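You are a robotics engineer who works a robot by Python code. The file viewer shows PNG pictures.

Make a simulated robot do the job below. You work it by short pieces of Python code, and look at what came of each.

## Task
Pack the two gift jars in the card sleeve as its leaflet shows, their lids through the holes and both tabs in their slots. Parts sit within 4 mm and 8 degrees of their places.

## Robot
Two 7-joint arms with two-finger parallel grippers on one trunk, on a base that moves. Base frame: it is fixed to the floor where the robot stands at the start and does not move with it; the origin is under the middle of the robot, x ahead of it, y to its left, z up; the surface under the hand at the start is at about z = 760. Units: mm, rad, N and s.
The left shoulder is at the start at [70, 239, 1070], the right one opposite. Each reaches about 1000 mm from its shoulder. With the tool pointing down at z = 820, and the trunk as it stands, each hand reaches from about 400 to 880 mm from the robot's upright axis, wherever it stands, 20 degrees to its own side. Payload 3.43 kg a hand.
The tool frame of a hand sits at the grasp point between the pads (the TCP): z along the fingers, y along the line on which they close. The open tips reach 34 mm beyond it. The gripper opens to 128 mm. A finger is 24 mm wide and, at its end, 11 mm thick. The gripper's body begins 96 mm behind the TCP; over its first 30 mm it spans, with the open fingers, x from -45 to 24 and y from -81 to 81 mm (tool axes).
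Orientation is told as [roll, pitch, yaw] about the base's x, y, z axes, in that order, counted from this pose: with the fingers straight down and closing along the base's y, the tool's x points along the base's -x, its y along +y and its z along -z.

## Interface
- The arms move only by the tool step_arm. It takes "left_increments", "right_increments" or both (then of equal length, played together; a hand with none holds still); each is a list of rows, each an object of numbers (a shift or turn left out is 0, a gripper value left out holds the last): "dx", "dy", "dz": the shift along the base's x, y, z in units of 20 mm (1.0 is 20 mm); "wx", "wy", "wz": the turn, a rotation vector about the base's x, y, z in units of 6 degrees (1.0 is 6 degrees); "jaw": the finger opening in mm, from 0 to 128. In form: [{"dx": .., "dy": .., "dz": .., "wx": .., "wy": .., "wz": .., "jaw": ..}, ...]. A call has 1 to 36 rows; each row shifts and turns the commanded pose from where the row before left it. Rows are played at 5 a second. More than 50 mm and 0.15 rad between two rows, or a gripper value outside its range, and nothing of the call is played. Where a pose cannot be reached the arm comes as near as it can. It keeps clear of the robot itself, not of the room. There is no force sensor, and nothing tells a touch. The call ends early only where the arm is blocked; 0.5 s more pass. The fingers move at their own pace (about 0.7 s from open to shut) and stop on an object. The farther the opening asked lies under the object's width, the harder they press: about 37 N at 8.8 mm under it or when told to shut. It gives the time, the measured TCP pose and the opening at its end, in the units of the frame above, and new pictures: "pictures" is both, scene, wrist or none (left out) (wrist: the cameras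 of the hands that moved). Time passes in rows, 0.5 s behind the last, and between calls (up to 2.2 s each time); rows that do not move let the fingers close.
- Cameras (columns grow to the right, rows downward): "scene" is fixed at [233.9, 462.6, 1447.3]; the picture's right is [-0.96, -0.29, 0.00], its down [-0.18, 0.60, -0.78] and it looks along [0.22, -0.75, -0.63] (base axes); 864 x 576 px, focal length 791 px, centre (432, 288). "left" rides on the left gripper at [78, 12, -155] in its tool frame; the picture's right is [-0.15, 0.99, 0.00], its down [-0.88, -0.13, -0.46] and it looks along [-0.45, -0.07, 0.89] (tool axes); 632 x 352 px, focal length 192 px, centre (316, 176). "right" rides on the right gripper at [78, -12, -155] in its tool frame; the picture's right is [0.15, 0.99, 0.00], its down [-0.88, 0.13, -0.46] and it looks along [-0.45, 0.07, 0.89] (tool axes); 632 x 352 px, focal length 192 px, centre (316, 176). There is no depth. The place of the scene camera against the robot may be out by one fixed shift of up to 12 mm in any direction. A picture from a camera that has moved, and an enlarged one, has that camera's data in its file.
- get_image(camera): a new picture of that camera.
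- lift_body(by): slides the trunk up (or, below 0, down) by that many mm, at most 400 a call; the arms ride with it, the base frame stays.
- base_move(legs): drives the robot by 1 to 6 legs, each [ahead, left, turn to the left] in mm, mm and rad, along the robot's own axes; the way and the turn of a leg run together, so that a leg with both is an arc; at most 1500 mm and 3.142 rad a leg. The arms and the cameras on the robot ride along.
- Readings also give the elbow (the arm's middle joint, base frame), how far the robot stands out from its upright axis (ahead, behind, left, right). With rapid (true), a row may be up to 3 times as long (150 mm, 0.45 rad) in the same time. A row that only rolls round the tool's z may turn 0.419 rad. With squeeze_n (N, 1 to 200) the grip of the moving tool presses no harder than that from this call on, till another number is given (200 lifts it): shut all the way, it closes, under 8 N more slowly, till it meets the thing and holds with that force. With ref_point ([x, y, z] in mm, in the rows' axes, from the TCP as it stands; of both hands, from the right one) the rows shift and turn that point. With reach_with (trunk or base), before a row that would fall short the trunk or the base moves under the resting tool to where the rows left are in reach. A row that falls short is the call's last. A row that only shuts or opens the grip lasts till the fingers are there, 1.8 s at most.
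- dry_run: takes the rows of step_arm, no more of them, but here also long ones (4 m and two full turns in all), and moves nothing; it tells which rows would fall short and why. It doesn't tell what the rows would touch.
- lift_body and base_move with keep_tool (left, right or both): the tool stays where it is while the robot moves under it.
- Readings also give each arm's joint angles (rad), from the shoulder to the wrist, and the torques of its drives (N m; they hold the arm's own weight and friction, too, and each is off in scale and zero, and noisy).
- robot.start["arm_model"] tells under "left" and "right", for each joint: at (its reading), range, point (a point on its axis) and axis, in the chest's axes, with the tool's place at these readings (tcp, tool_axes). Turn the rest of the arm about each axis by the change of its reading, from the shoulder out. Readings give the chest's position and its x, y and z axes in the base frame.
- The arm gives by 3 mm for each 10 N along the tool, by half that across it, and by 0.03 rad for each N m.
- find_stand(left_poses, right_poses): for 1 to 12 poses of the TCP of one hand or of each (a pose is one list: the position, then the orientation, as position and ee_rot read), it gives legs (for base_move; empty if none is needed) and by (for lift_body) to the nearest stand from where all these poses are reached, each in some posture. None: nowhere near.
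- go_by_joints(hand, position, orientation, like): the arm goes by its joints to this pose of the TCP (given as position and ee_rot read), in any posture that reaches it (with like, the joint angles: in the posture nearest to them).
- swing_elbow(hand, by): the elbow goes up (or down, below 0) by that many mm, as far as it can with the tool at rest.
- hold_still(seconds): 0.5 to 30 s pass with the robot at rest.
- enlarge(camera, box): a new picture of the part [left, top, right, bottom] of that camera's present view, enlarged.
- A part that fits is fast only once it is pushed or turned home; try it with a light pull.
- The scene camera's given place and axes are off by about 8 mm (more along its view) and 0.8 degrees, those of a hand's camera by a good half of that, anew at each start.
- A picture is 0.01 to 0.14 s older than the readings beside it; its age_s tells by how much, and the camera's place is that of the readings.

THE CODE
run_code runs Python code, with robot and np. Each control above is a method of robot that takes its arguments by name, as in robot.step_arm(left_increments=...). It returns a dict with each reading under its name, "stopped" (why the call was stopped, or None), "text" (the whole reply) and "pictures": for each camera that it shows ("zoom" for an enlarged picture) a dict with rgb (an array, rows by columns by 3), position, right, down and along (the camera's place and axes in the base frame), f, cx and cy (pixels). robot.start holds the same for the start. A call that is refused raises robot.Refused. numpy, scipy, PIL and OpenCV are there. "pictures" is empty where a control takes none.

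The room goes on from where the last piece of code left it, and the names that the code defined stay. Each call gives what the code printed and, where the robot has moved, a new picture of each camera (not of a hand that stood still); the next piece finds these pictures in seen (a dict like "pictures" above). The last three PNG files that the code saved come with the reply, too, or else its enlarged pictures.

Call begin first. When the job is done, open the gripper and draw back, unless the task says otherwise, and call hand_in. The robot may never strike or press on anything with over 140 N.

Request:
begin()

```text
The code runs in /workdir/runs/start0.
clock: 0.0
left_position: [622.9, -1.8, 1016.0]
left_ee_rot: [0.004, 0.002, 0.003]
left_opening: 128.0
left_joint angles: [1.635, 0.162, -1.143, 1.412, 1.564, -2.012, 1.262]
left_joint torques: [29.63, 0.8, 5.82, -0.04, -0.29, 0.23, 0.15]
left_elbow: [497.8, 280.1, 1109.3]
right_position: [364.7, -373.5, 1000.6]
right_ee_rot: [0.001, 0.002, 0.001]
right_opening: 128.0
right_joint angles: [1.52, 1.258, -0.894, 2.36, -1.108, 2.011, -1.941]
right_joint torques: [13.14, 0.81, 8.36, -2.57, 0.05, -0.04, -0.11]
right_elbow: [226.9, -637.0, 1082.8]
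trunk travel left (down, up): [-550.0, 390.0]
robot x, y, heading: [2.5, 1.2, 0.003]
stands out: [674.0, 299.0, 358.0, 721.0]
chest position: [3.9, -2.5, 1070.2]
chest axes: [[1.0, 0.0, -0.0038], [0.0, 1.0, 0.0017], [0.0038, -0.0017, 1.0]]
at 0 s; pictures: scene, right, left
```

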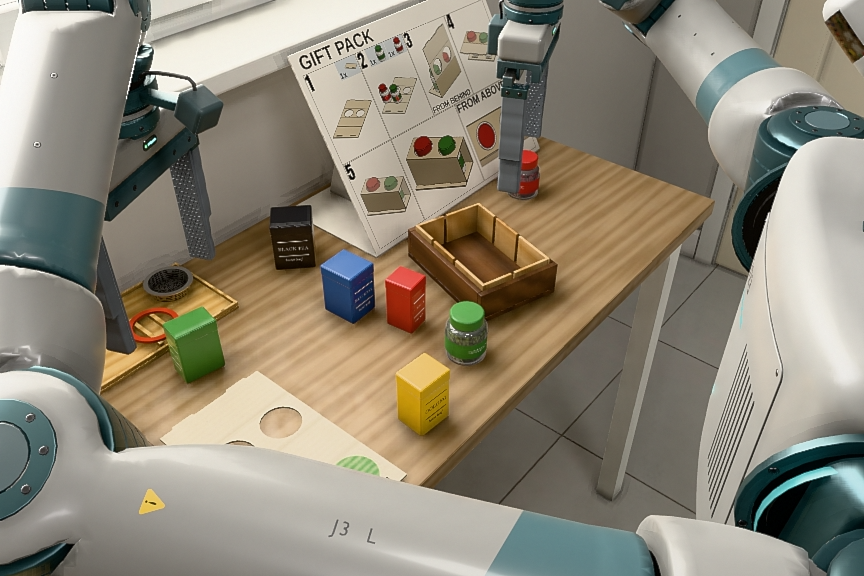

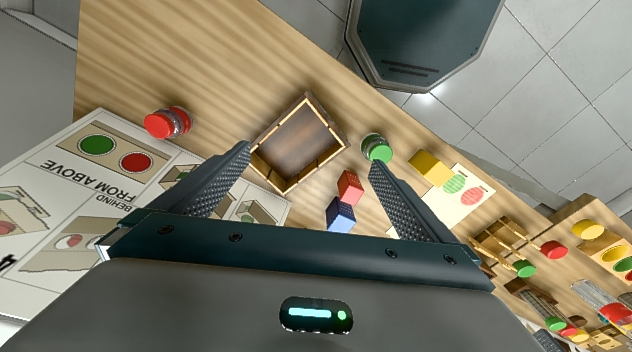

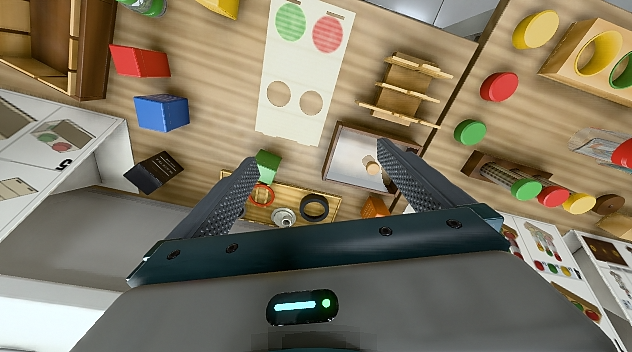

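```python
from PIL import Image
import json
print(robot.start.keys())
def save(p, name):
    Image.fromarray(np.asarray(p['rgb']).astype(np.uint8)).save(name)
r = robot.enlarge(camera='scene', box=[280,0,540,260])
save(r['pictures']['zoom'],'a.png')
r = robot.enlarge(camera='scene', box=[300,20,440,160])
save(r['pictures']['zoom'],'b.png')
r = robot.enlarge(camera='left', box=[230,0,390,160])
save(r['pictures']['zoom'],'c.png')
print(r['text'])
print(robot.start['arm_model'])
for k,v in robot.start['pictures'].items():
    print(k,{a:b for a,b in v.items() if a!='rgb'})
```

```text
dict_keys(['stopped', 'text', 'clock', 'left_position', 'left_ee_rot', 'left_opening', 'left_joint angles', 'left_joint torques', 'left_elbow', 'right_position', 'right_ee_rot', 'right_opening', 'right_joint angles', 'right_joint torques', 'right_elbow', 'trunk travel left (down, up)', 'robot x, y, heading', 'stands out', 'chest position', 'chest axes', 'pictures', 'arm_model'])
2.20 times; it has an f, cx and cy of its own
{'left': {'at': [1.63607, 0.16266, -1.14337, 1.41215, 1.56434, -2.01202, 1.26257], 'range': [[-1.15192, 2.96706], [-0.40143, 2.56563], [-2.56563, 2.56563], [0.03491, 2.51327], [-2.86234, 2.86234], [-2.00713, 2.00713], [-3.00197, 3.00197]], 'point': [[66.0, 165.1, 0.3], [66.0, 241.2, 0.2], [192.5, 262.1, 8.9], [491.6, 281.4, 43.1], [552.0, 198.6, 89.5], [614.4, 1.6, 188.1], [614.8, 1.5, 133.1]], 'axis': [[0.0, -1.0, 0.0017], [-0.069, 0.0017, 0.9976], [-0.9844, -0.1621, -0.0678], [0.1298, -0.4105, -0.9026], [-0.2725, 0.8604, -0.4306], [-0.9525, -0.3044, -0.0056], [-0.0065, 0.002, 1.0]], 'slides': [False, False, False, False, False, False, False], 'tcp': [615.9, 1.2, -47.9], 'tool_axes': [[-1.0, -0.0011, -0.0065], [-0.0011, 1.0, -0.002], [0.0065, -0.002, -1.0]]}, 'right': {'at':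 [1.52018, 1.25786, -0.89378, 2.36038, -1.10794, 2.00975, -1.93993], 'range': [[-1.15192, 2.96706], [-0.40143, 2.56563], [-2.56563, 2.56563], [0.03491, 2.51327], [-2.86234, 2.86234], [-2.00713, 2.00713], [-3.00197, 3.00197]], 'point': [[66.0, -161.5, 0.9], [66.0, -237.6, 1.0], [105.5, -359.9, -0.6], [222.8, -637.4, 14.8], [282.6, -562.6, 74.0], [356.7, -369.1, 171.3], [357.1, -369.3, 116.3]], 'axis': [[0.0, -1.0, 0.0017], [-0.0468, -0.0017, -0.9989], [0.3075, -0.9515, -0.0128], [-0.5589, -0.1915, 0.8068], [0.3239, 0.8453, 0.425], [-0.9326, 0.3609, -0.007], [0.0066, -0.0026, -1.0]], 'slides': [False, False, False, False, False, False, False], 'tcp': [358.3, -369.8, -64.7], 'tool_axes': [[-1.0, 0.0, -0.0066], [0.0001, 1.0, -0.0026], [0.0066, -0.0026, -1.0]]}}
scene {'position': array([ 233.9,  462.6, 1447.3]), 'right': array([-0.9579, -0.2871,  0.    ]), 'down': array([-0.1798,  0.6001, -0.7795]), 'along': array([ 0.2238, -0.7467, -0.6264]), 'f': 791.3, 'cx': 432.0, 'cy': 288.0, 'age_s': 0.072}
right {'position': array([ 288.5, -385.4, 1156.1]), 'right': array([-1.442e-01,  9.895e-01,  9.000e-04]), 'down': array([0.8818, 0.128 , 0.454 ]), 'along': array([ 0.4491,  0.0662, -0.891 ]), 'f': 192.2, 'cx': 316.0, 'cy': 176.0, 'age_s': 0.02}
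left {'position': array([ 546.1,    8.4, 1172.2]), 'right': array([0.1446, 0.9895, 0.0028]), 'down': array([ 0.8809, -0.1301,  0.4551]), 'along': array([ 0.4507, -0.0634, -0.8904]), 'f': 192.2, 'cx': 316.0, 'cy': 176.0, 'age_s': 0.046}
at 0 s; pictures: a.png, b.png, c.png
```

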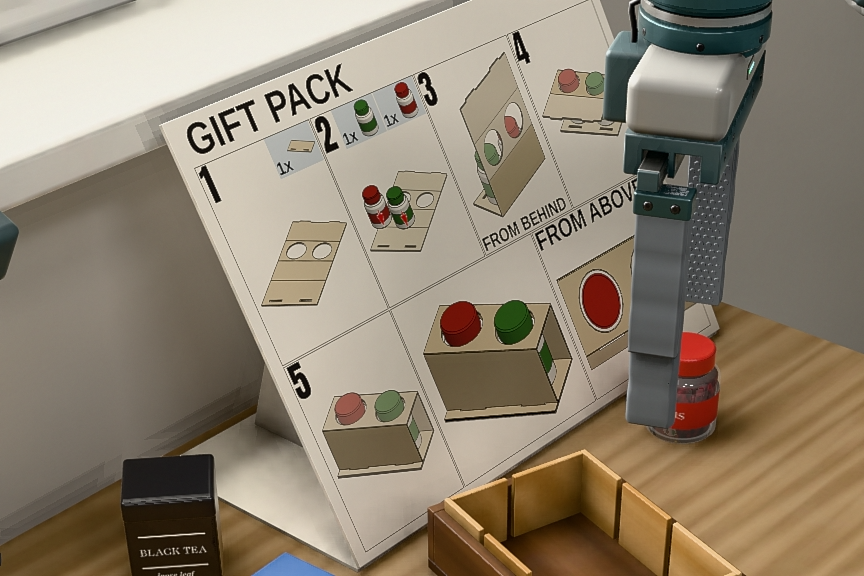

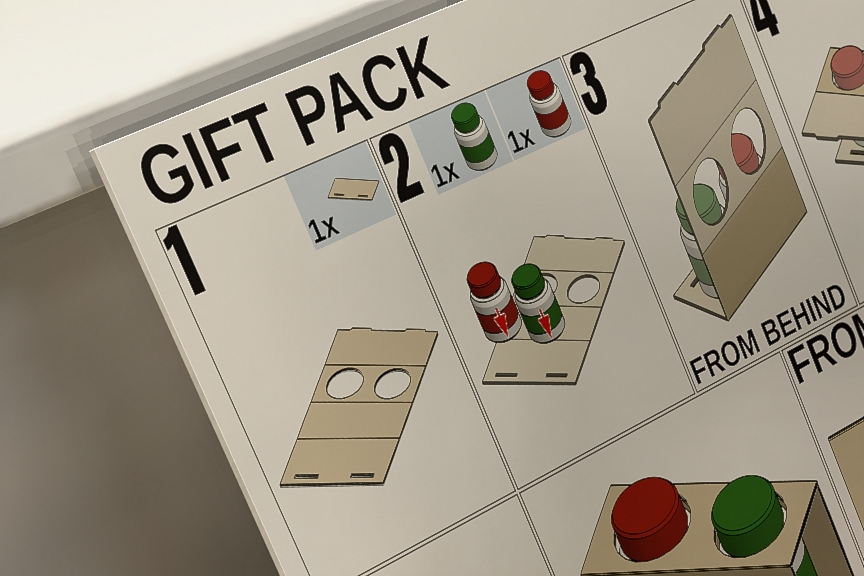

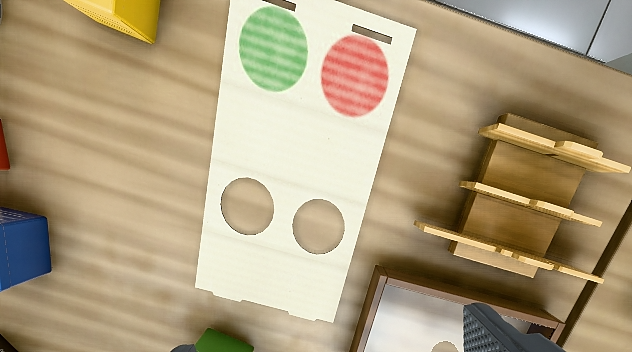

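```python
r = robot.enlarge(camera='scene', box=[380,105,510,205])
save(r['pictures']['zoom'],'a.png')
r = robot.enlarge(camera='scene', box=[405,0,525,120])
save(r['pictures']['zoom'],'b.png')
r = robot.enlarge(camera='right', box=[0,95,220,330])
p=r['pictures']['zoom']
Image.fromarray(p['rgb'][::-1,::-1]).save('c.png')
```

```text
at 0 s; pictures: a.png, b.png, c.png
```

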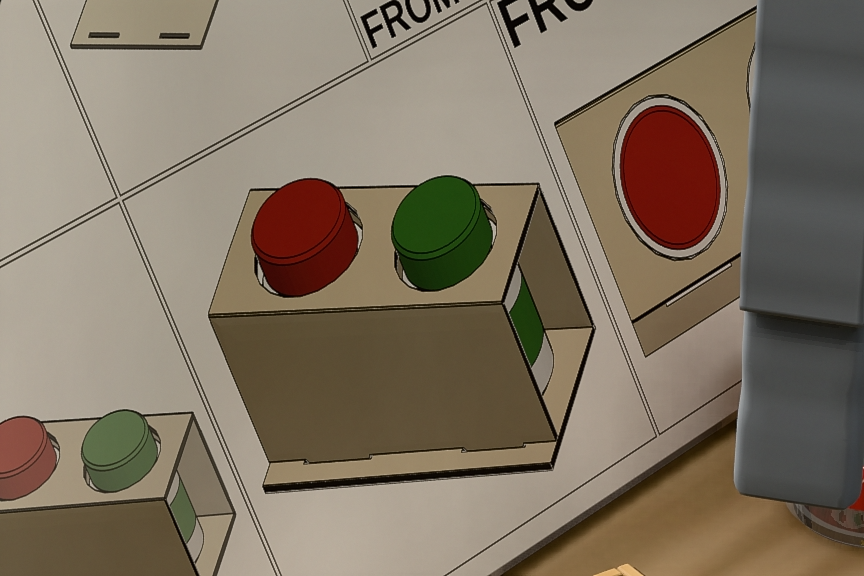

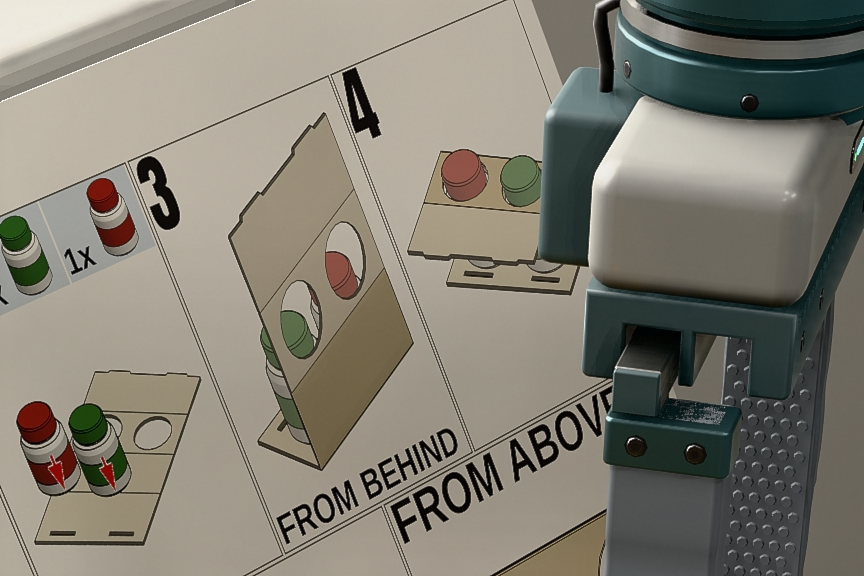

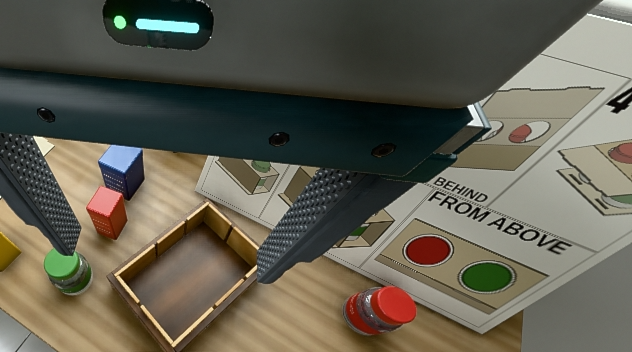

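```python
import cv2
from scipy.spatial.transform import Rotation as Rot
def ray(p,u,v):
    d = np.array(p['along'])+np.array(p['right'])*(u-p['cx'])/p['f']+np.array(p['down'])*(v-p['cy'])/p['f']
    return np.array(p['position'],float), d/np.linalg.norm(d)
def onz(p,u,v,z):
    o,d=ray(p,u,v); return o+d*(z-o[2])/d[2]
def proj(p,X):
    X=np.asarray(X,float)-p['position']
    a=X@p['along']
    return np.stack([p['cx']+p['f']*(X@p['right'])/a, p['cy']+p['f']*(X@p['down'])/a],-1)
def tri(obs):
    A=np.zeros((3,3));b=np.zeros(3)
    for p,u,v in obs:
        o,d=ray(p,u,v);M=np.eye(3)-np.outer(d,d);A+=M;b+=M@o
    X=np.linalg.solve(A,b)
    return X,[float(np.linalg.norm(np.cross(X-ray(p,u,v)[0],ray(p,u,v)[1]))) for p,u,v in obs]
def topmap(p,z,xr,yr,s=1.0,grid=50):
    # image up = +x, left = +y
    xs=np.arange(xr[1],xr[0],-1/s); ys=np.arange(yr[1],yr[0],-1/s)
    XX,YY=np.meshgrid(xs,ys,indexing='ij')
    P=np.stack([XX,YY,np.full_like(XX,z)],-1)
    uv=proj(p,P).astype(np.float32)
    bad=((P-p['position'])@p['along'])<=1
    uv[bad]=-100
    im=cv2.remap(np.ascontiguousarray(p['rgb']),uv[...,0]-0.5,uv[...,1]-0.5,cv2.INTER_CUBIC)
    if grid:
        ov=im.copy()
        for x in range(int(np.ceil(xr[0]/grid))*grid,int(xr[1]),grid):
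            r=int((xr[1]-x)*s); cv2.line(ov,(0,r),(im.shape[1],r),(0,255,255),1)
        for y in range(int(np.ceil(yr[0]/grid))*grid,int(yr[1]),grid):
            c=int((yr[1]-y)*s); cv2.line(ov,(c,0),(c,im.shape[0]),(0,255,255),1)
        im=cv2.addWeighted(im,0.7,ov,0.3,0)
        for x in range(int(np.ceil(xr[0]/grid))*grid,int(xr[1]),grid):
            r=int((xr[1]-x)*s); cv2.putText(im,str(x),(2,r-2),0,0.4,(255,0,255),1)
        for y in range(int(np.ceil(yr[0]/grid))*grid,int(yr[1]),grid):
            c=int((yr[1]-y)*s); cv2.putText(im,str(y),(c+2,12),0,0.4,(255,0,255),1)
    return im
P0=robot.start['pictures']
Image.fromarray(topmap(P0['left'],760,(200,1100),(-500,700),0.9,100)).save('a.png')
Image.fromarray(topmap(P0['right'],760,(100,1000),(-800,400),0.9,100)).save('b.png')
Image.fromarray(topmap(P0['scene'],760,(100,1000),(-800,400),0.9,100)).save('c.png')
```

```text
at 0 s; pictures: a.png, b.png, c.png
```

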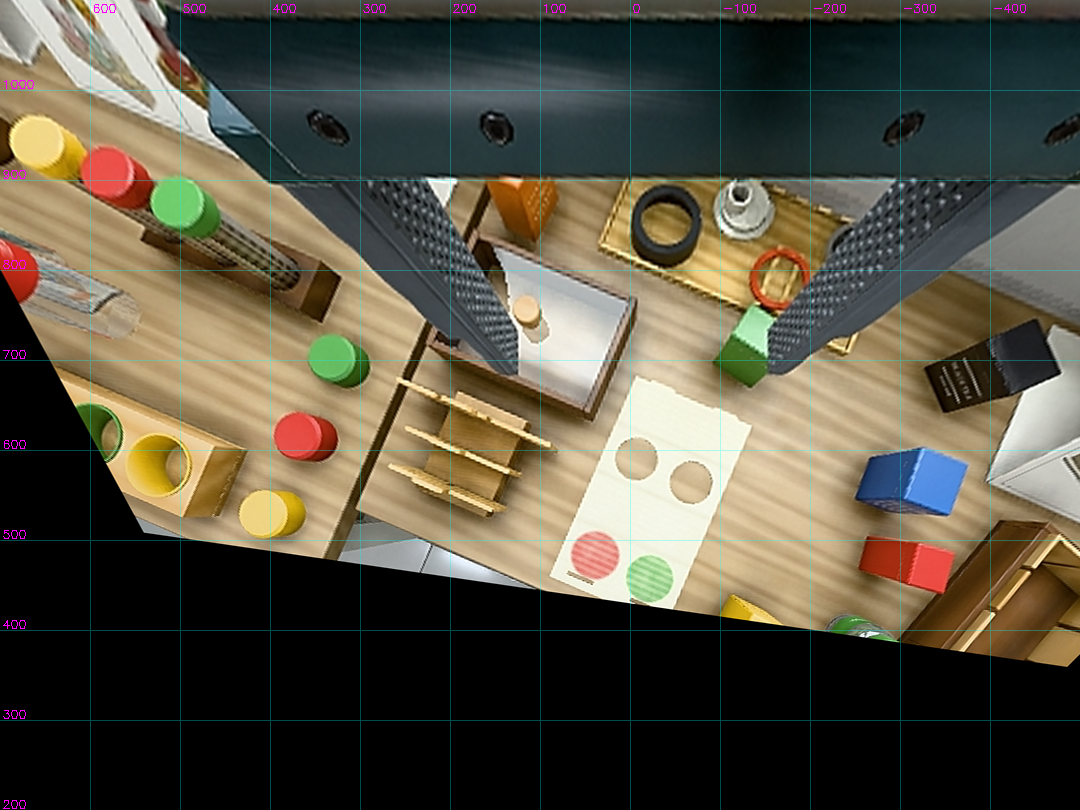

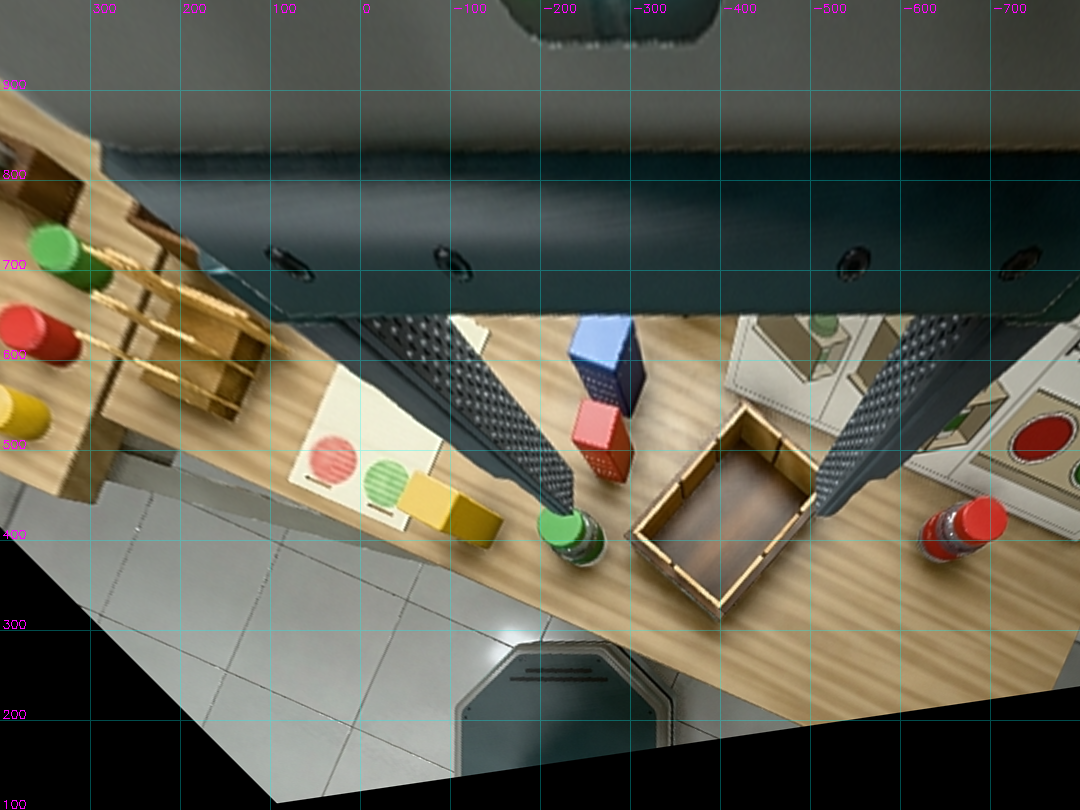

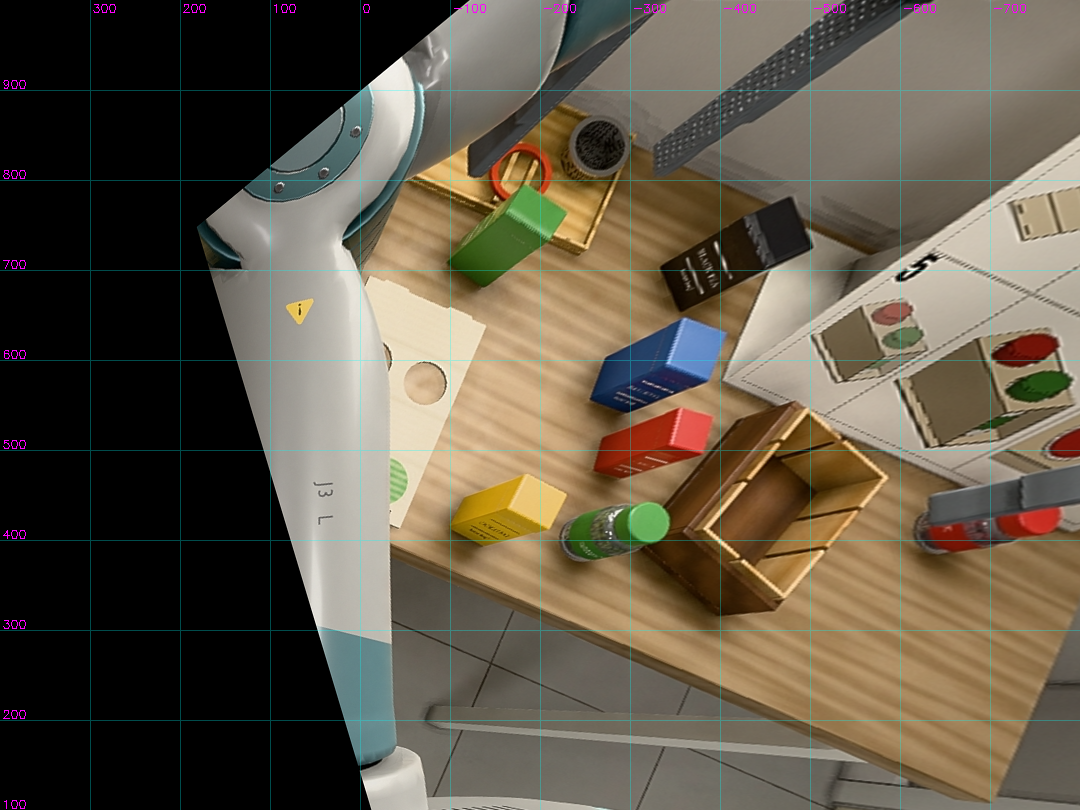

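```python
R0=np.diag([-1.,1.,-1.])
def rpy2R(rpy): return Rot.from_euler('xyz',rpy).as_matrix()@R0
def R2rpy(R): return Rot.from_matrix(R@R0).as_euler('xyz')
last=dict(robot.start)
def upd(r):
    global last
    for k,v in r.items():
        if k!='pictures': last[k]=v
    return r
def pose(h): return np.array(last[h+'_position'],float), rpy2R(last[h+'_ee_rot'])
def rows_between(p0,Ra,p1,Rb,step=30,ang=0.12,jaw=None,nmin=1):
    rv=Rot.from_matrix(Rb@Ra.T).as_rotvec(); d=np.asarray(p1,float)-p0
    n=int(max(nmin,np.ceil(np.linalg.norm(d)/step),np.ceil(np.linalg.norm(rv)/ang)))
    rows=[]
    for i in range(n):
        w=rv/n/np.radians(6); s=d/n/20
        row=dict(dx=float(s[0]),dy=float(s[1]),dz=float(s[2]),wx=float(w[0]),wy=float(w[1]),wz=float(w[2]))
        if jaw is not None: row['jaw']=float(jaw)
        rows.append(row)
    return rows
def show(h):
    p,R=pose(h); print(h,np.round(p,1),np.round(np.degrees(last[h+'_ee_rot']),1),'open',last[h+'_opening'],'q',np.round(last[h+'_joint angles'],2),'elb',last[h+'_elbow'],'t',last['clock'])
def play(h,rows,**kw):
    r=None
    for i in range(0,len(rows),36):
        r=upd(robot.step_arm(**{h+'_increments':rows[i:i+36]},**kw))
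        if r['stopped']: print('STOPPED',r['stopped']); break
    return r
def move(h,p=None,R=None,step=30,ang=0.12,jaw=None,**kw):
    p0,Ra=pose(h)
    if p is None:p=p0
    if R is None:R=Ra
    r=play(h,rows_between(p0,Ra,p,R,step,ang,jaw),**kw); show(h); return r
def dry(h,p,R):
    p0,Ra=pose(h)
    rows=rows_between(p0,Ra,p,R,45,0.14)[:36]
    r=robot.dry_run(**{h+'_increments':rows}); print(r['text']); return r
def Rz(deg): return Rot.from_euler('z',deg,degrees=True).as_matrix()
def Rdown(yaw): return Rz(yaw)@R0
dry('left',[570,-15,930],Rdown(-23))
r=move('left',[570,-15,930],Rdown(-23))
print(r['text'])
```

```text
every row is in reach
left [568.7 -15.9 932.1] [ -0.2  -0.2 -23.1] open 128.0 q [ 1.65  0.25 -1.41  1.68  1.66 -1.73  1.05] elb [491.2, 311.6, 1111.4] t 2.1
clock: 2.1
left_position: [568.7, -15.9, 932.1]
left_ee_rot: [-0.004, -0.004, -0.403]
left_opening: 128.0
left_joint angles: [1.651, 0.246, -1.41, 1.682, 1.663, -1.731, 1.047]
left_joint torques: [28.63, 1.51, 7.13, -1.17, -0.23, 0.07, 0.15]
left_elbow: [491.2, 311.6, 1111.4]
right_position: [364.5, -374.0, 1000.5]
right_ee_rot: [0.003, 0.002, 0.001]
right_opening: 128.0
right_joint angles: [1.513, 1.264, -0.895, 2.363, -1.115, 2.004, -1.946]
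right_joint torques: [13.12, 1.0, 8.26, -2.41, 0.05, -0.02, -0.13]
right_elbow: [225.6, -639.7, 1084.7]
left joints allow a turn about the tool's z of: [4.014, -1.92]
trunk travel left (down, up): [-550.0, 390.0]
robot x, y, heading: [2.5, 1.2, 0.003]
stands out: [616.0, 299.0, 376.0, 721.0]
chest position: [2.7, -2.2, 1072.4]
chest axes: [[1.0, 0.0, -0.0037], [0.0, 1.0, 0.0016], [0.0037, -0.0016, 1.0]]
at 2 s; pictures: scene, left
```

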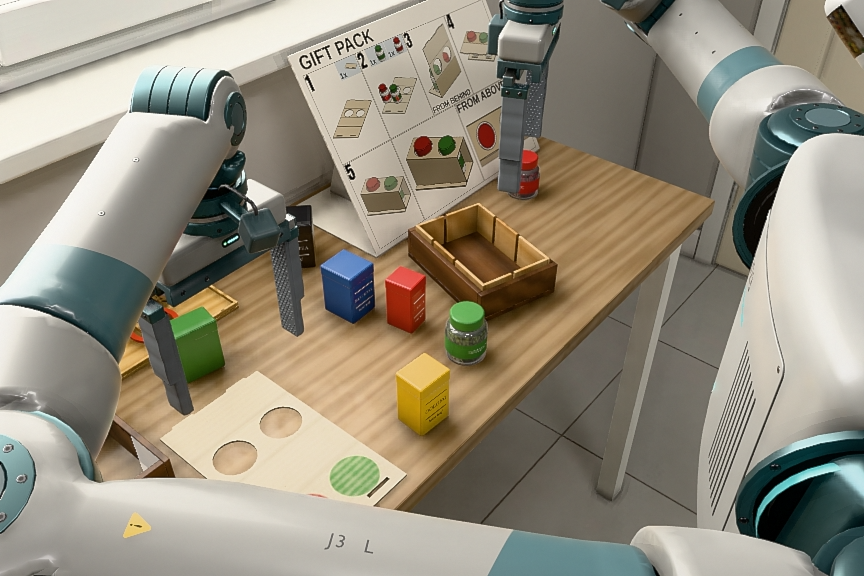

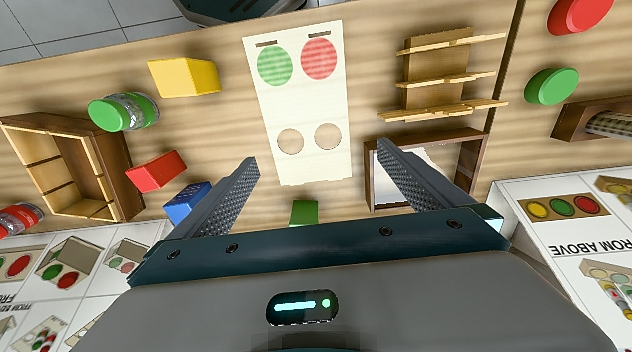

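```python
def zoom(cam,box,name=None):
    p=robot.enlarge(camera=cam,box=[int(b) for b in box])['pictures']['zoom']
    if name: save(p,name)
    return p
V={}
V['L1a']=zoom('left',[230,10,380,110],'a.png')
V['L1b']=zoom('left',[240,100,390,200],'b.png')
V['S1']=zoom('scene',[150,350,420,530],'c.png')
V['L1']=seen['left']
print({a:b for a,b in V['L1a'].items() if a!='rgb'},V['L1a']['rgb'].shape)
```

```text
{'position': array([ 501.6,   25.3, 1088.3]), 'right': array([ 0.5243,  0.8515, -0.0039]), 'down': array([ 0.7566, -0.4638,  0.4609]), 'along': array([ 0.3907, -0.2446, -0.8875]), 'f': 676.4, 'cx': 354.7, 'cy': 584.3, 'age_s': 0.037} (352, 632, 3)
at 2 s; pictures: a.png, b.png, c.png
```

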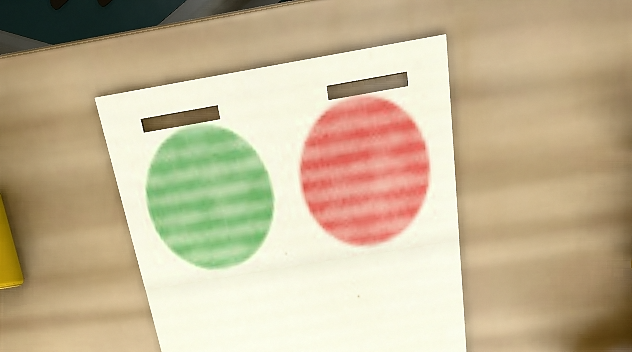

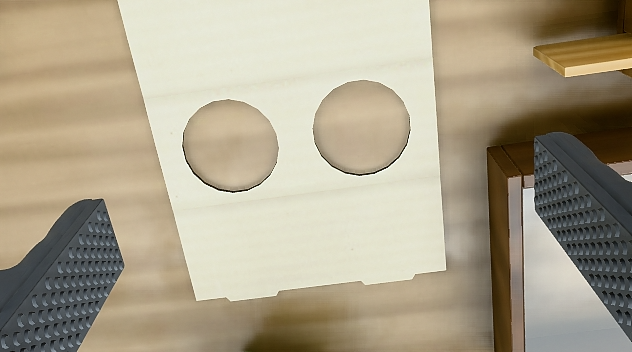

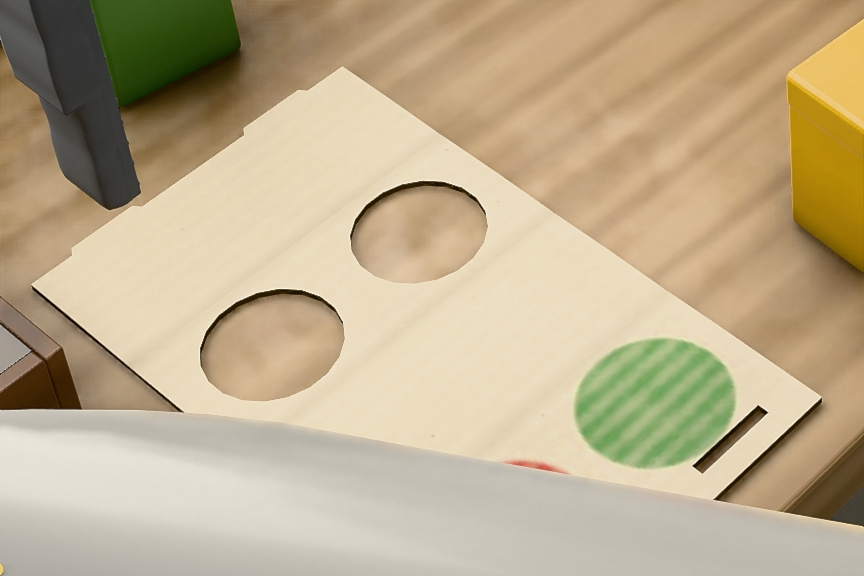

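```python
cardc=np.array([548,-22,762.])
def boxfor(p,pts,margin=8,aspect=632/352):
    uv=proj(p,np.array(pts)); lo=uv.min(0)-margin; hi=uv.max(0)+margin
    c=(lo+hi)/2; w,h=hi-lo
    w=max(w,h*aspect); h=w/aspect
    H,W=p['rgb'].shape[:2]
    l=np.clip(c[0]-w/2,0,max(0,W-w)); t=np.clip(c[1]-h/2,0,max(0,H-h))
    return [l,t,min(W,l+w),min(H,t+h)]
corn=np.array([[460,88,762],[410,-40,762],[627,-133,765],[683,-5,765.]])
def img(cam): return robot.get_image(camera=cam)['pictures'][cam]
views=[]
def snap(h,groups,margin=8):
    p=img(h); out=[]
    for g in groups:
        z=zoom(h,boxfor(p,g,margin)); z['hand']=h; z['tcp']=pose(h); out.append(z)
    p['hand']=h;p['tcp']=pose(h)
    return p,out
mid=(corn[[0,1]]+corn[[3,2]])/2
groups=[np.vstack([corn[:2],mid]),np.vstack([corn[2:],mid])]
views.append(snap('left',groups))
for pos,yaw in [([560,-40,915],-90),([570,0,915],40)]:
    move('left',pos,Rdown(yaw))
    views.append(snap('left',groups))
def sheet(ps,name,cols=2):
    ims=[p['rgb'] if isinstance(p,dict) else p for p in ps]
    h=max(i.shape[0] for i in ims);w=max(i.shape[1] for i in ims)
    rows=(len(ims)+cols-1)//cols
    S=np.zeros((rows*h,cols*w,3),np.uint8)
    for k,i in enumerate(ims): S[(k//cols)*h:(k//cols)*h+i.shape[0],(k%cols)*w:(k%cols)*w+i.shape[1]]=i
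    Image.fromarray(S).save(name)
sheet([z for v in views for z in v[1]],'a.png')
```

```text
left [560.4 -40.2 912.5] [ -0.3   0.3 -89.9] open 128.0 q [ 1.61  0.19 -1.4   1.66  1.63 -1.75 -0.08] elb [497.1, 286.5, 1094.0] t 4.6
left [5.705e+02 9.000e-01 9.158e+02] [ 0.5 -0.2 40.3] open 128.0 q [ 1.66  0.28 -1.46  1.7   1.68 -1.7   2.13] elb [491.0, 327.0, 1108.9] t 8.9
at 9 s; pictures: scene, left, a.png
```

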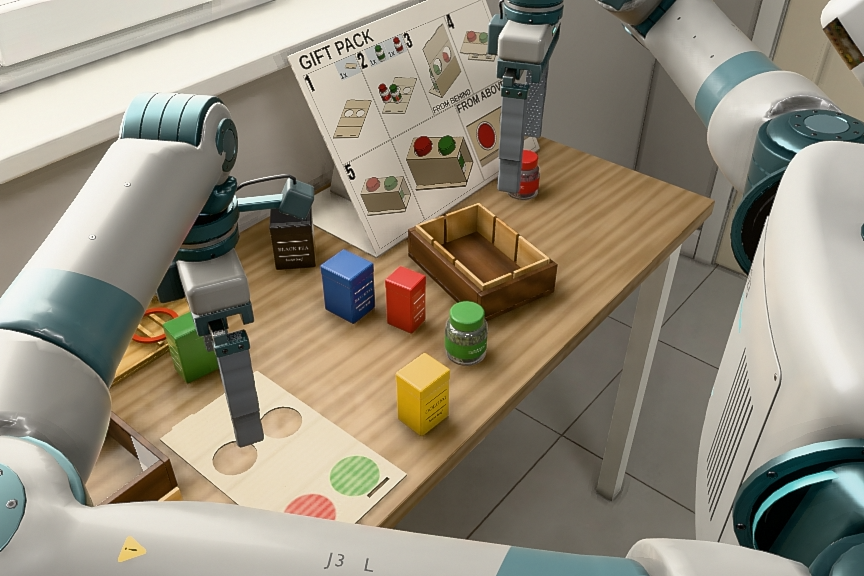

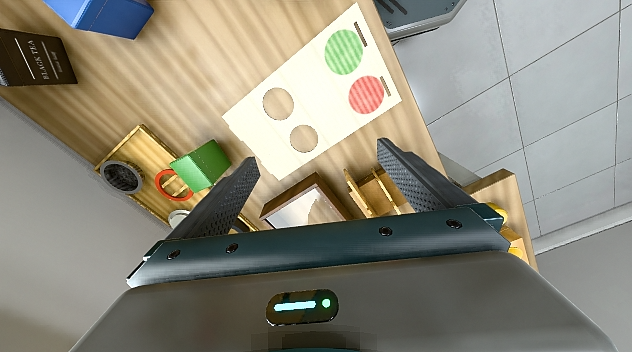

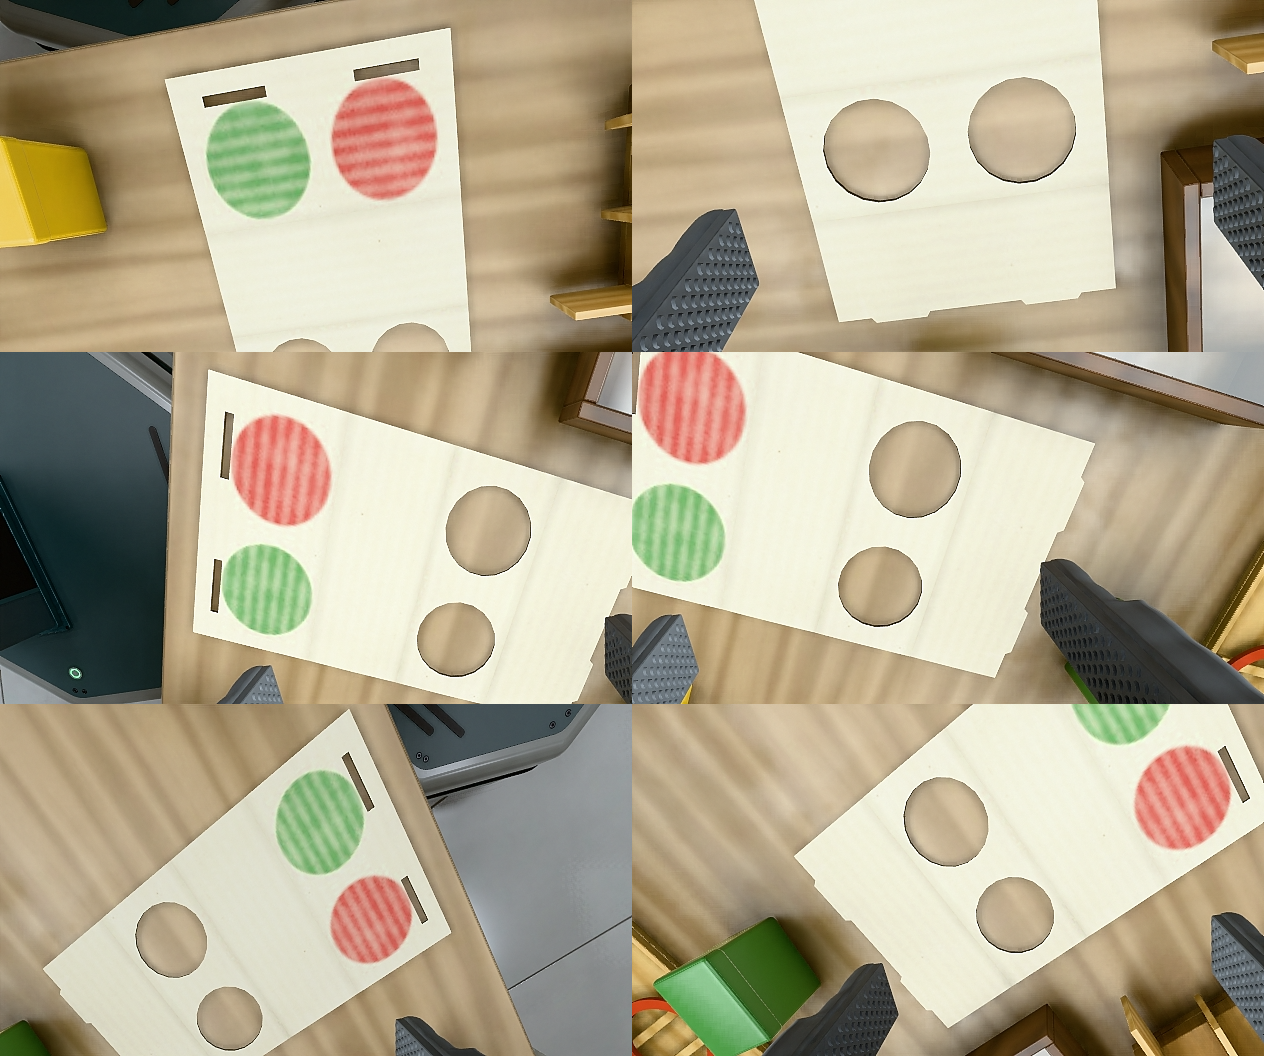

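```python
np.set_printoptions(suppress=True,precision=2,linewidth=150)
picks={'NR':[(0,0,165,79),(1,0,193,280),(2,0,349,5)],'NL':[(0,0,450,28),(1,0,208,18),(2,0,451,228)],
'FR':[(0,1,206,322),(1,1,363,325),(2,1,162,152)],'FL':[(0,1,483,288),(1,1,463,91),(2,1,316,323)],
'sGo':[(0,0,203,97),(1,0,211,258),(2,0,349,49)],'sRo':[(0,0,418,59),(1,0,225,60),(2,0,427,216)]}
for k,l in picks.items():
    print(k,*tri([(views[a][1][b],u+.5,v+.5) for a,b,u,v in l]))
```

```text
NR [401.88 -41.16 748.25] [0.7710011759552202, 0.27536480558362486, 0.5834708365050475]
NL [459.38  91.73 748.63] [1.117917571644388, 0.5815850391077471, 0.8370258070153311]
FR [ 632.19 -140.82  747.61] [0.8067688526866048, 0.3494439084344693, 0.6383904441079437]
FL [690.29  -7.86 746.24] [1.2055028973064557, 0.3340075505913749, 1.1596661759217723]
sGo [418.   -29.22 748.5 ] [0.731737105673726, 0.26736167381130205, 0.6535365638090923]
sRo [462.07  72.36 748.6 ] [0.8946833458535108, 0.7003905833990637, 0.6556957264838706]
at 9 s; pictures: none, as the robot has not moved
```

```python
corn=np.array([[459.4,91.7,748.5],[401.9,-41.2,748.5],[632.2,-140.8,748],[690.3,-7.9,748.]])
mid=(corn[[0,1]]+corn[[3,2]])/2
groups=[np.vstack([corn[:2],mid]),np.vstack([corn[2:],mid])]
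def Rx(d): return Rot.from_euler('x',d,degrees=True).as_matrix()
def Ry(d): return Rot.from_euler('y',d,degrees=True).as_matrix()
for pos,R in [([540,40,900],Rz(-23)@Rx(-35)@R0),([560,-30,880],Rz(-23)@Ry(25)@R0),([520,-5,890],Rz(-23)@Ry(-25)@R0),([550,-20,860],Rdown(-60))]:
    d=dry('left',pos,R)
    if 'every row' not in d['text']: continue
    move('left',pos,R)
    views.append(snap('left',groups))
sheet([z for v in views[3:] for z in v[1]],'a.png')
```

```text
every row is in reach
left [539.7  42.7 900.6] [-35.1   0.  -23. ] open 128.0 q [ 1.36  0.59 -1.18  1.83  1.88 -1.43  0.82] elb [436.7, 455.6, 1000.4] t 11.6
every row is in reach
left [560.  -31.2 879.3] [ -0.1  24.9 -23.1] open 128.0 q [ 1.65  0.07 -1.64  1.28  1.99 -1.83  0.84] elb [498.3, 235.1, 1104.3] t 13.5
every row is in reach
left [521.6  -5.8 891.6] [  0.  -24.9 -22.9] open 128.0 q [ 1.76  0.38 -1.66  2.2   1.27 -1.4   1.47] elb [473.8, 368.2, 1139.1] t 15.7
every row is in reach
left [547.8 -20.3 859.3] [  0.    0.2 -60.3] open 128.0 q [ 1.72  0.25 -1.68  1.77  1.7  -1.48  0.45] elb [490.0, 314.0, 1126.1] t 17.6
at 18 s; pictures: scene, left, a.png
```

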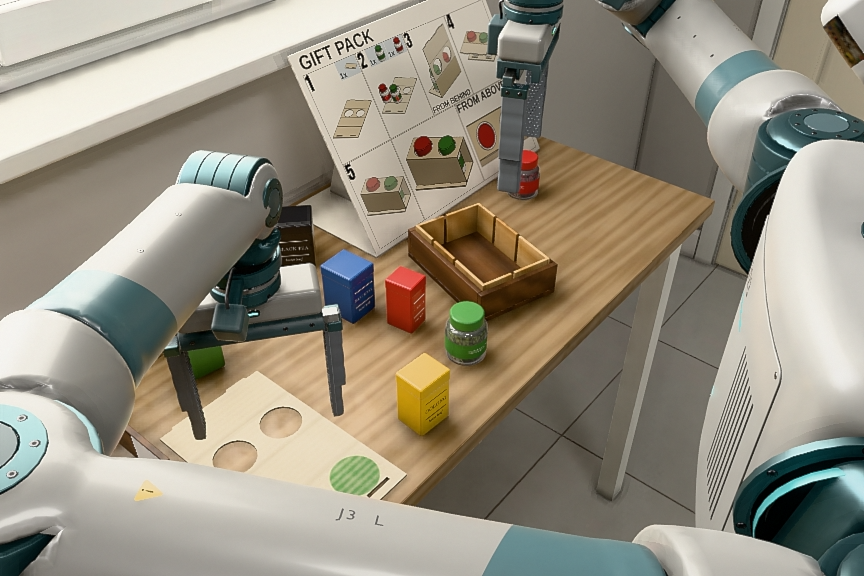

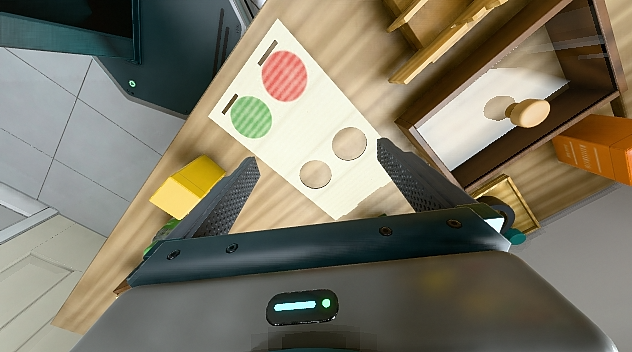

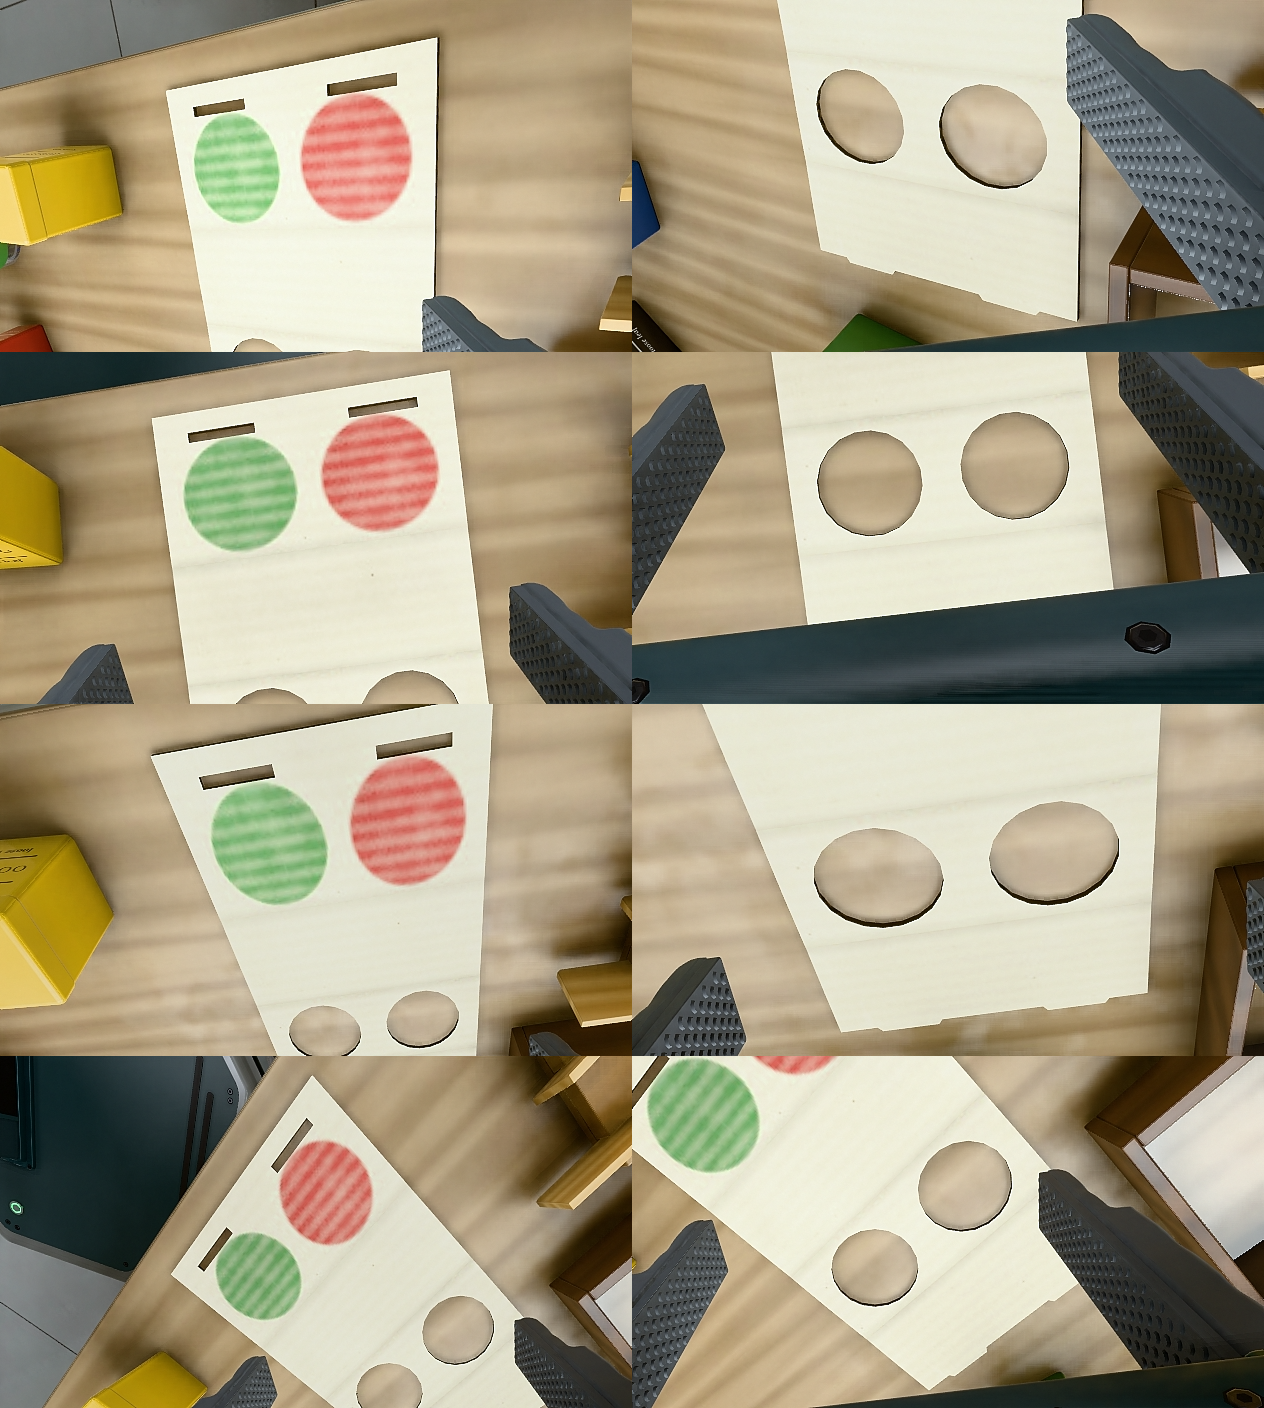

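```python
def planemap(p,O,eu,ev,ur,vr,s=4,grid=10,label=True):
    # image up=+u, left=+v
    us=ur[1]-(np.arange(int((ur[1]-ur[0])*s))+.5)/s; vs=vr[1]-(np.arange(int((vr[1]-vr[0])*s))+.5)/s
    UU,VV=np.meshgrid(us,vs,indexing='ij')
    P=np.asarray(O)+UU[...,None]*eu+VV[...,None]*ev
    uv=proj(p,P).astype(np.float32)
    uv[((P-p['position'])@p['along'])<=1]=-100
    im=cv2.remap(np.ascontiguousarray(p['rgb']),uv[...,0]-0.5,uv[...,1]-0.5,cv2.INTER_CUBIC)
    if grid:
        ov=im.copy()
        gu=range(int(np.ceil(ur[0]/grid))*grid,int(ur[1]),grid); gv=range(int(np.ceil(vr[0]/grid))*grid,int(vr[1]),grid)
        for x in gu:
            r=int((ur[1]-x)*s); cv2.line(ov,(0,r),(im.shape[1],r),(0,0,255),1)
        for y in gv:
            c=int((vr[1]-y)*s); cv2.line(ov,(c,0),(c,im.shape[0]),(0,0,255),1)
        im=cv2.addWeighted(im,0.8,ov,0.2,0)
        if label:
            for x in gu: cv2.putText(im,str(x),(2,int((ur[1]-x)*s)-2),0,0.35,(255,0,255),1)
            for y in gv: cv2.putText(im,str(y),(int((vr[1]-y)*s)+2,10),0,0.35,(255,0,255),1)
    return im
yaw=-23.4
eu=Rz(yaw)[:,0]; ev=Rz(yaw)[:,1]; O=(corn[0]+corn[1])/2
a=planemap(views[1][1][0],O,eu,ev,(-10,265),(-85,85),4); b=planemap(views[1][1][1],O,eu,ev,(-10,265),(-85,85),4)
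sheet([a,b],'a.png')
```

```text
at 18 s; pictures: a.png
```

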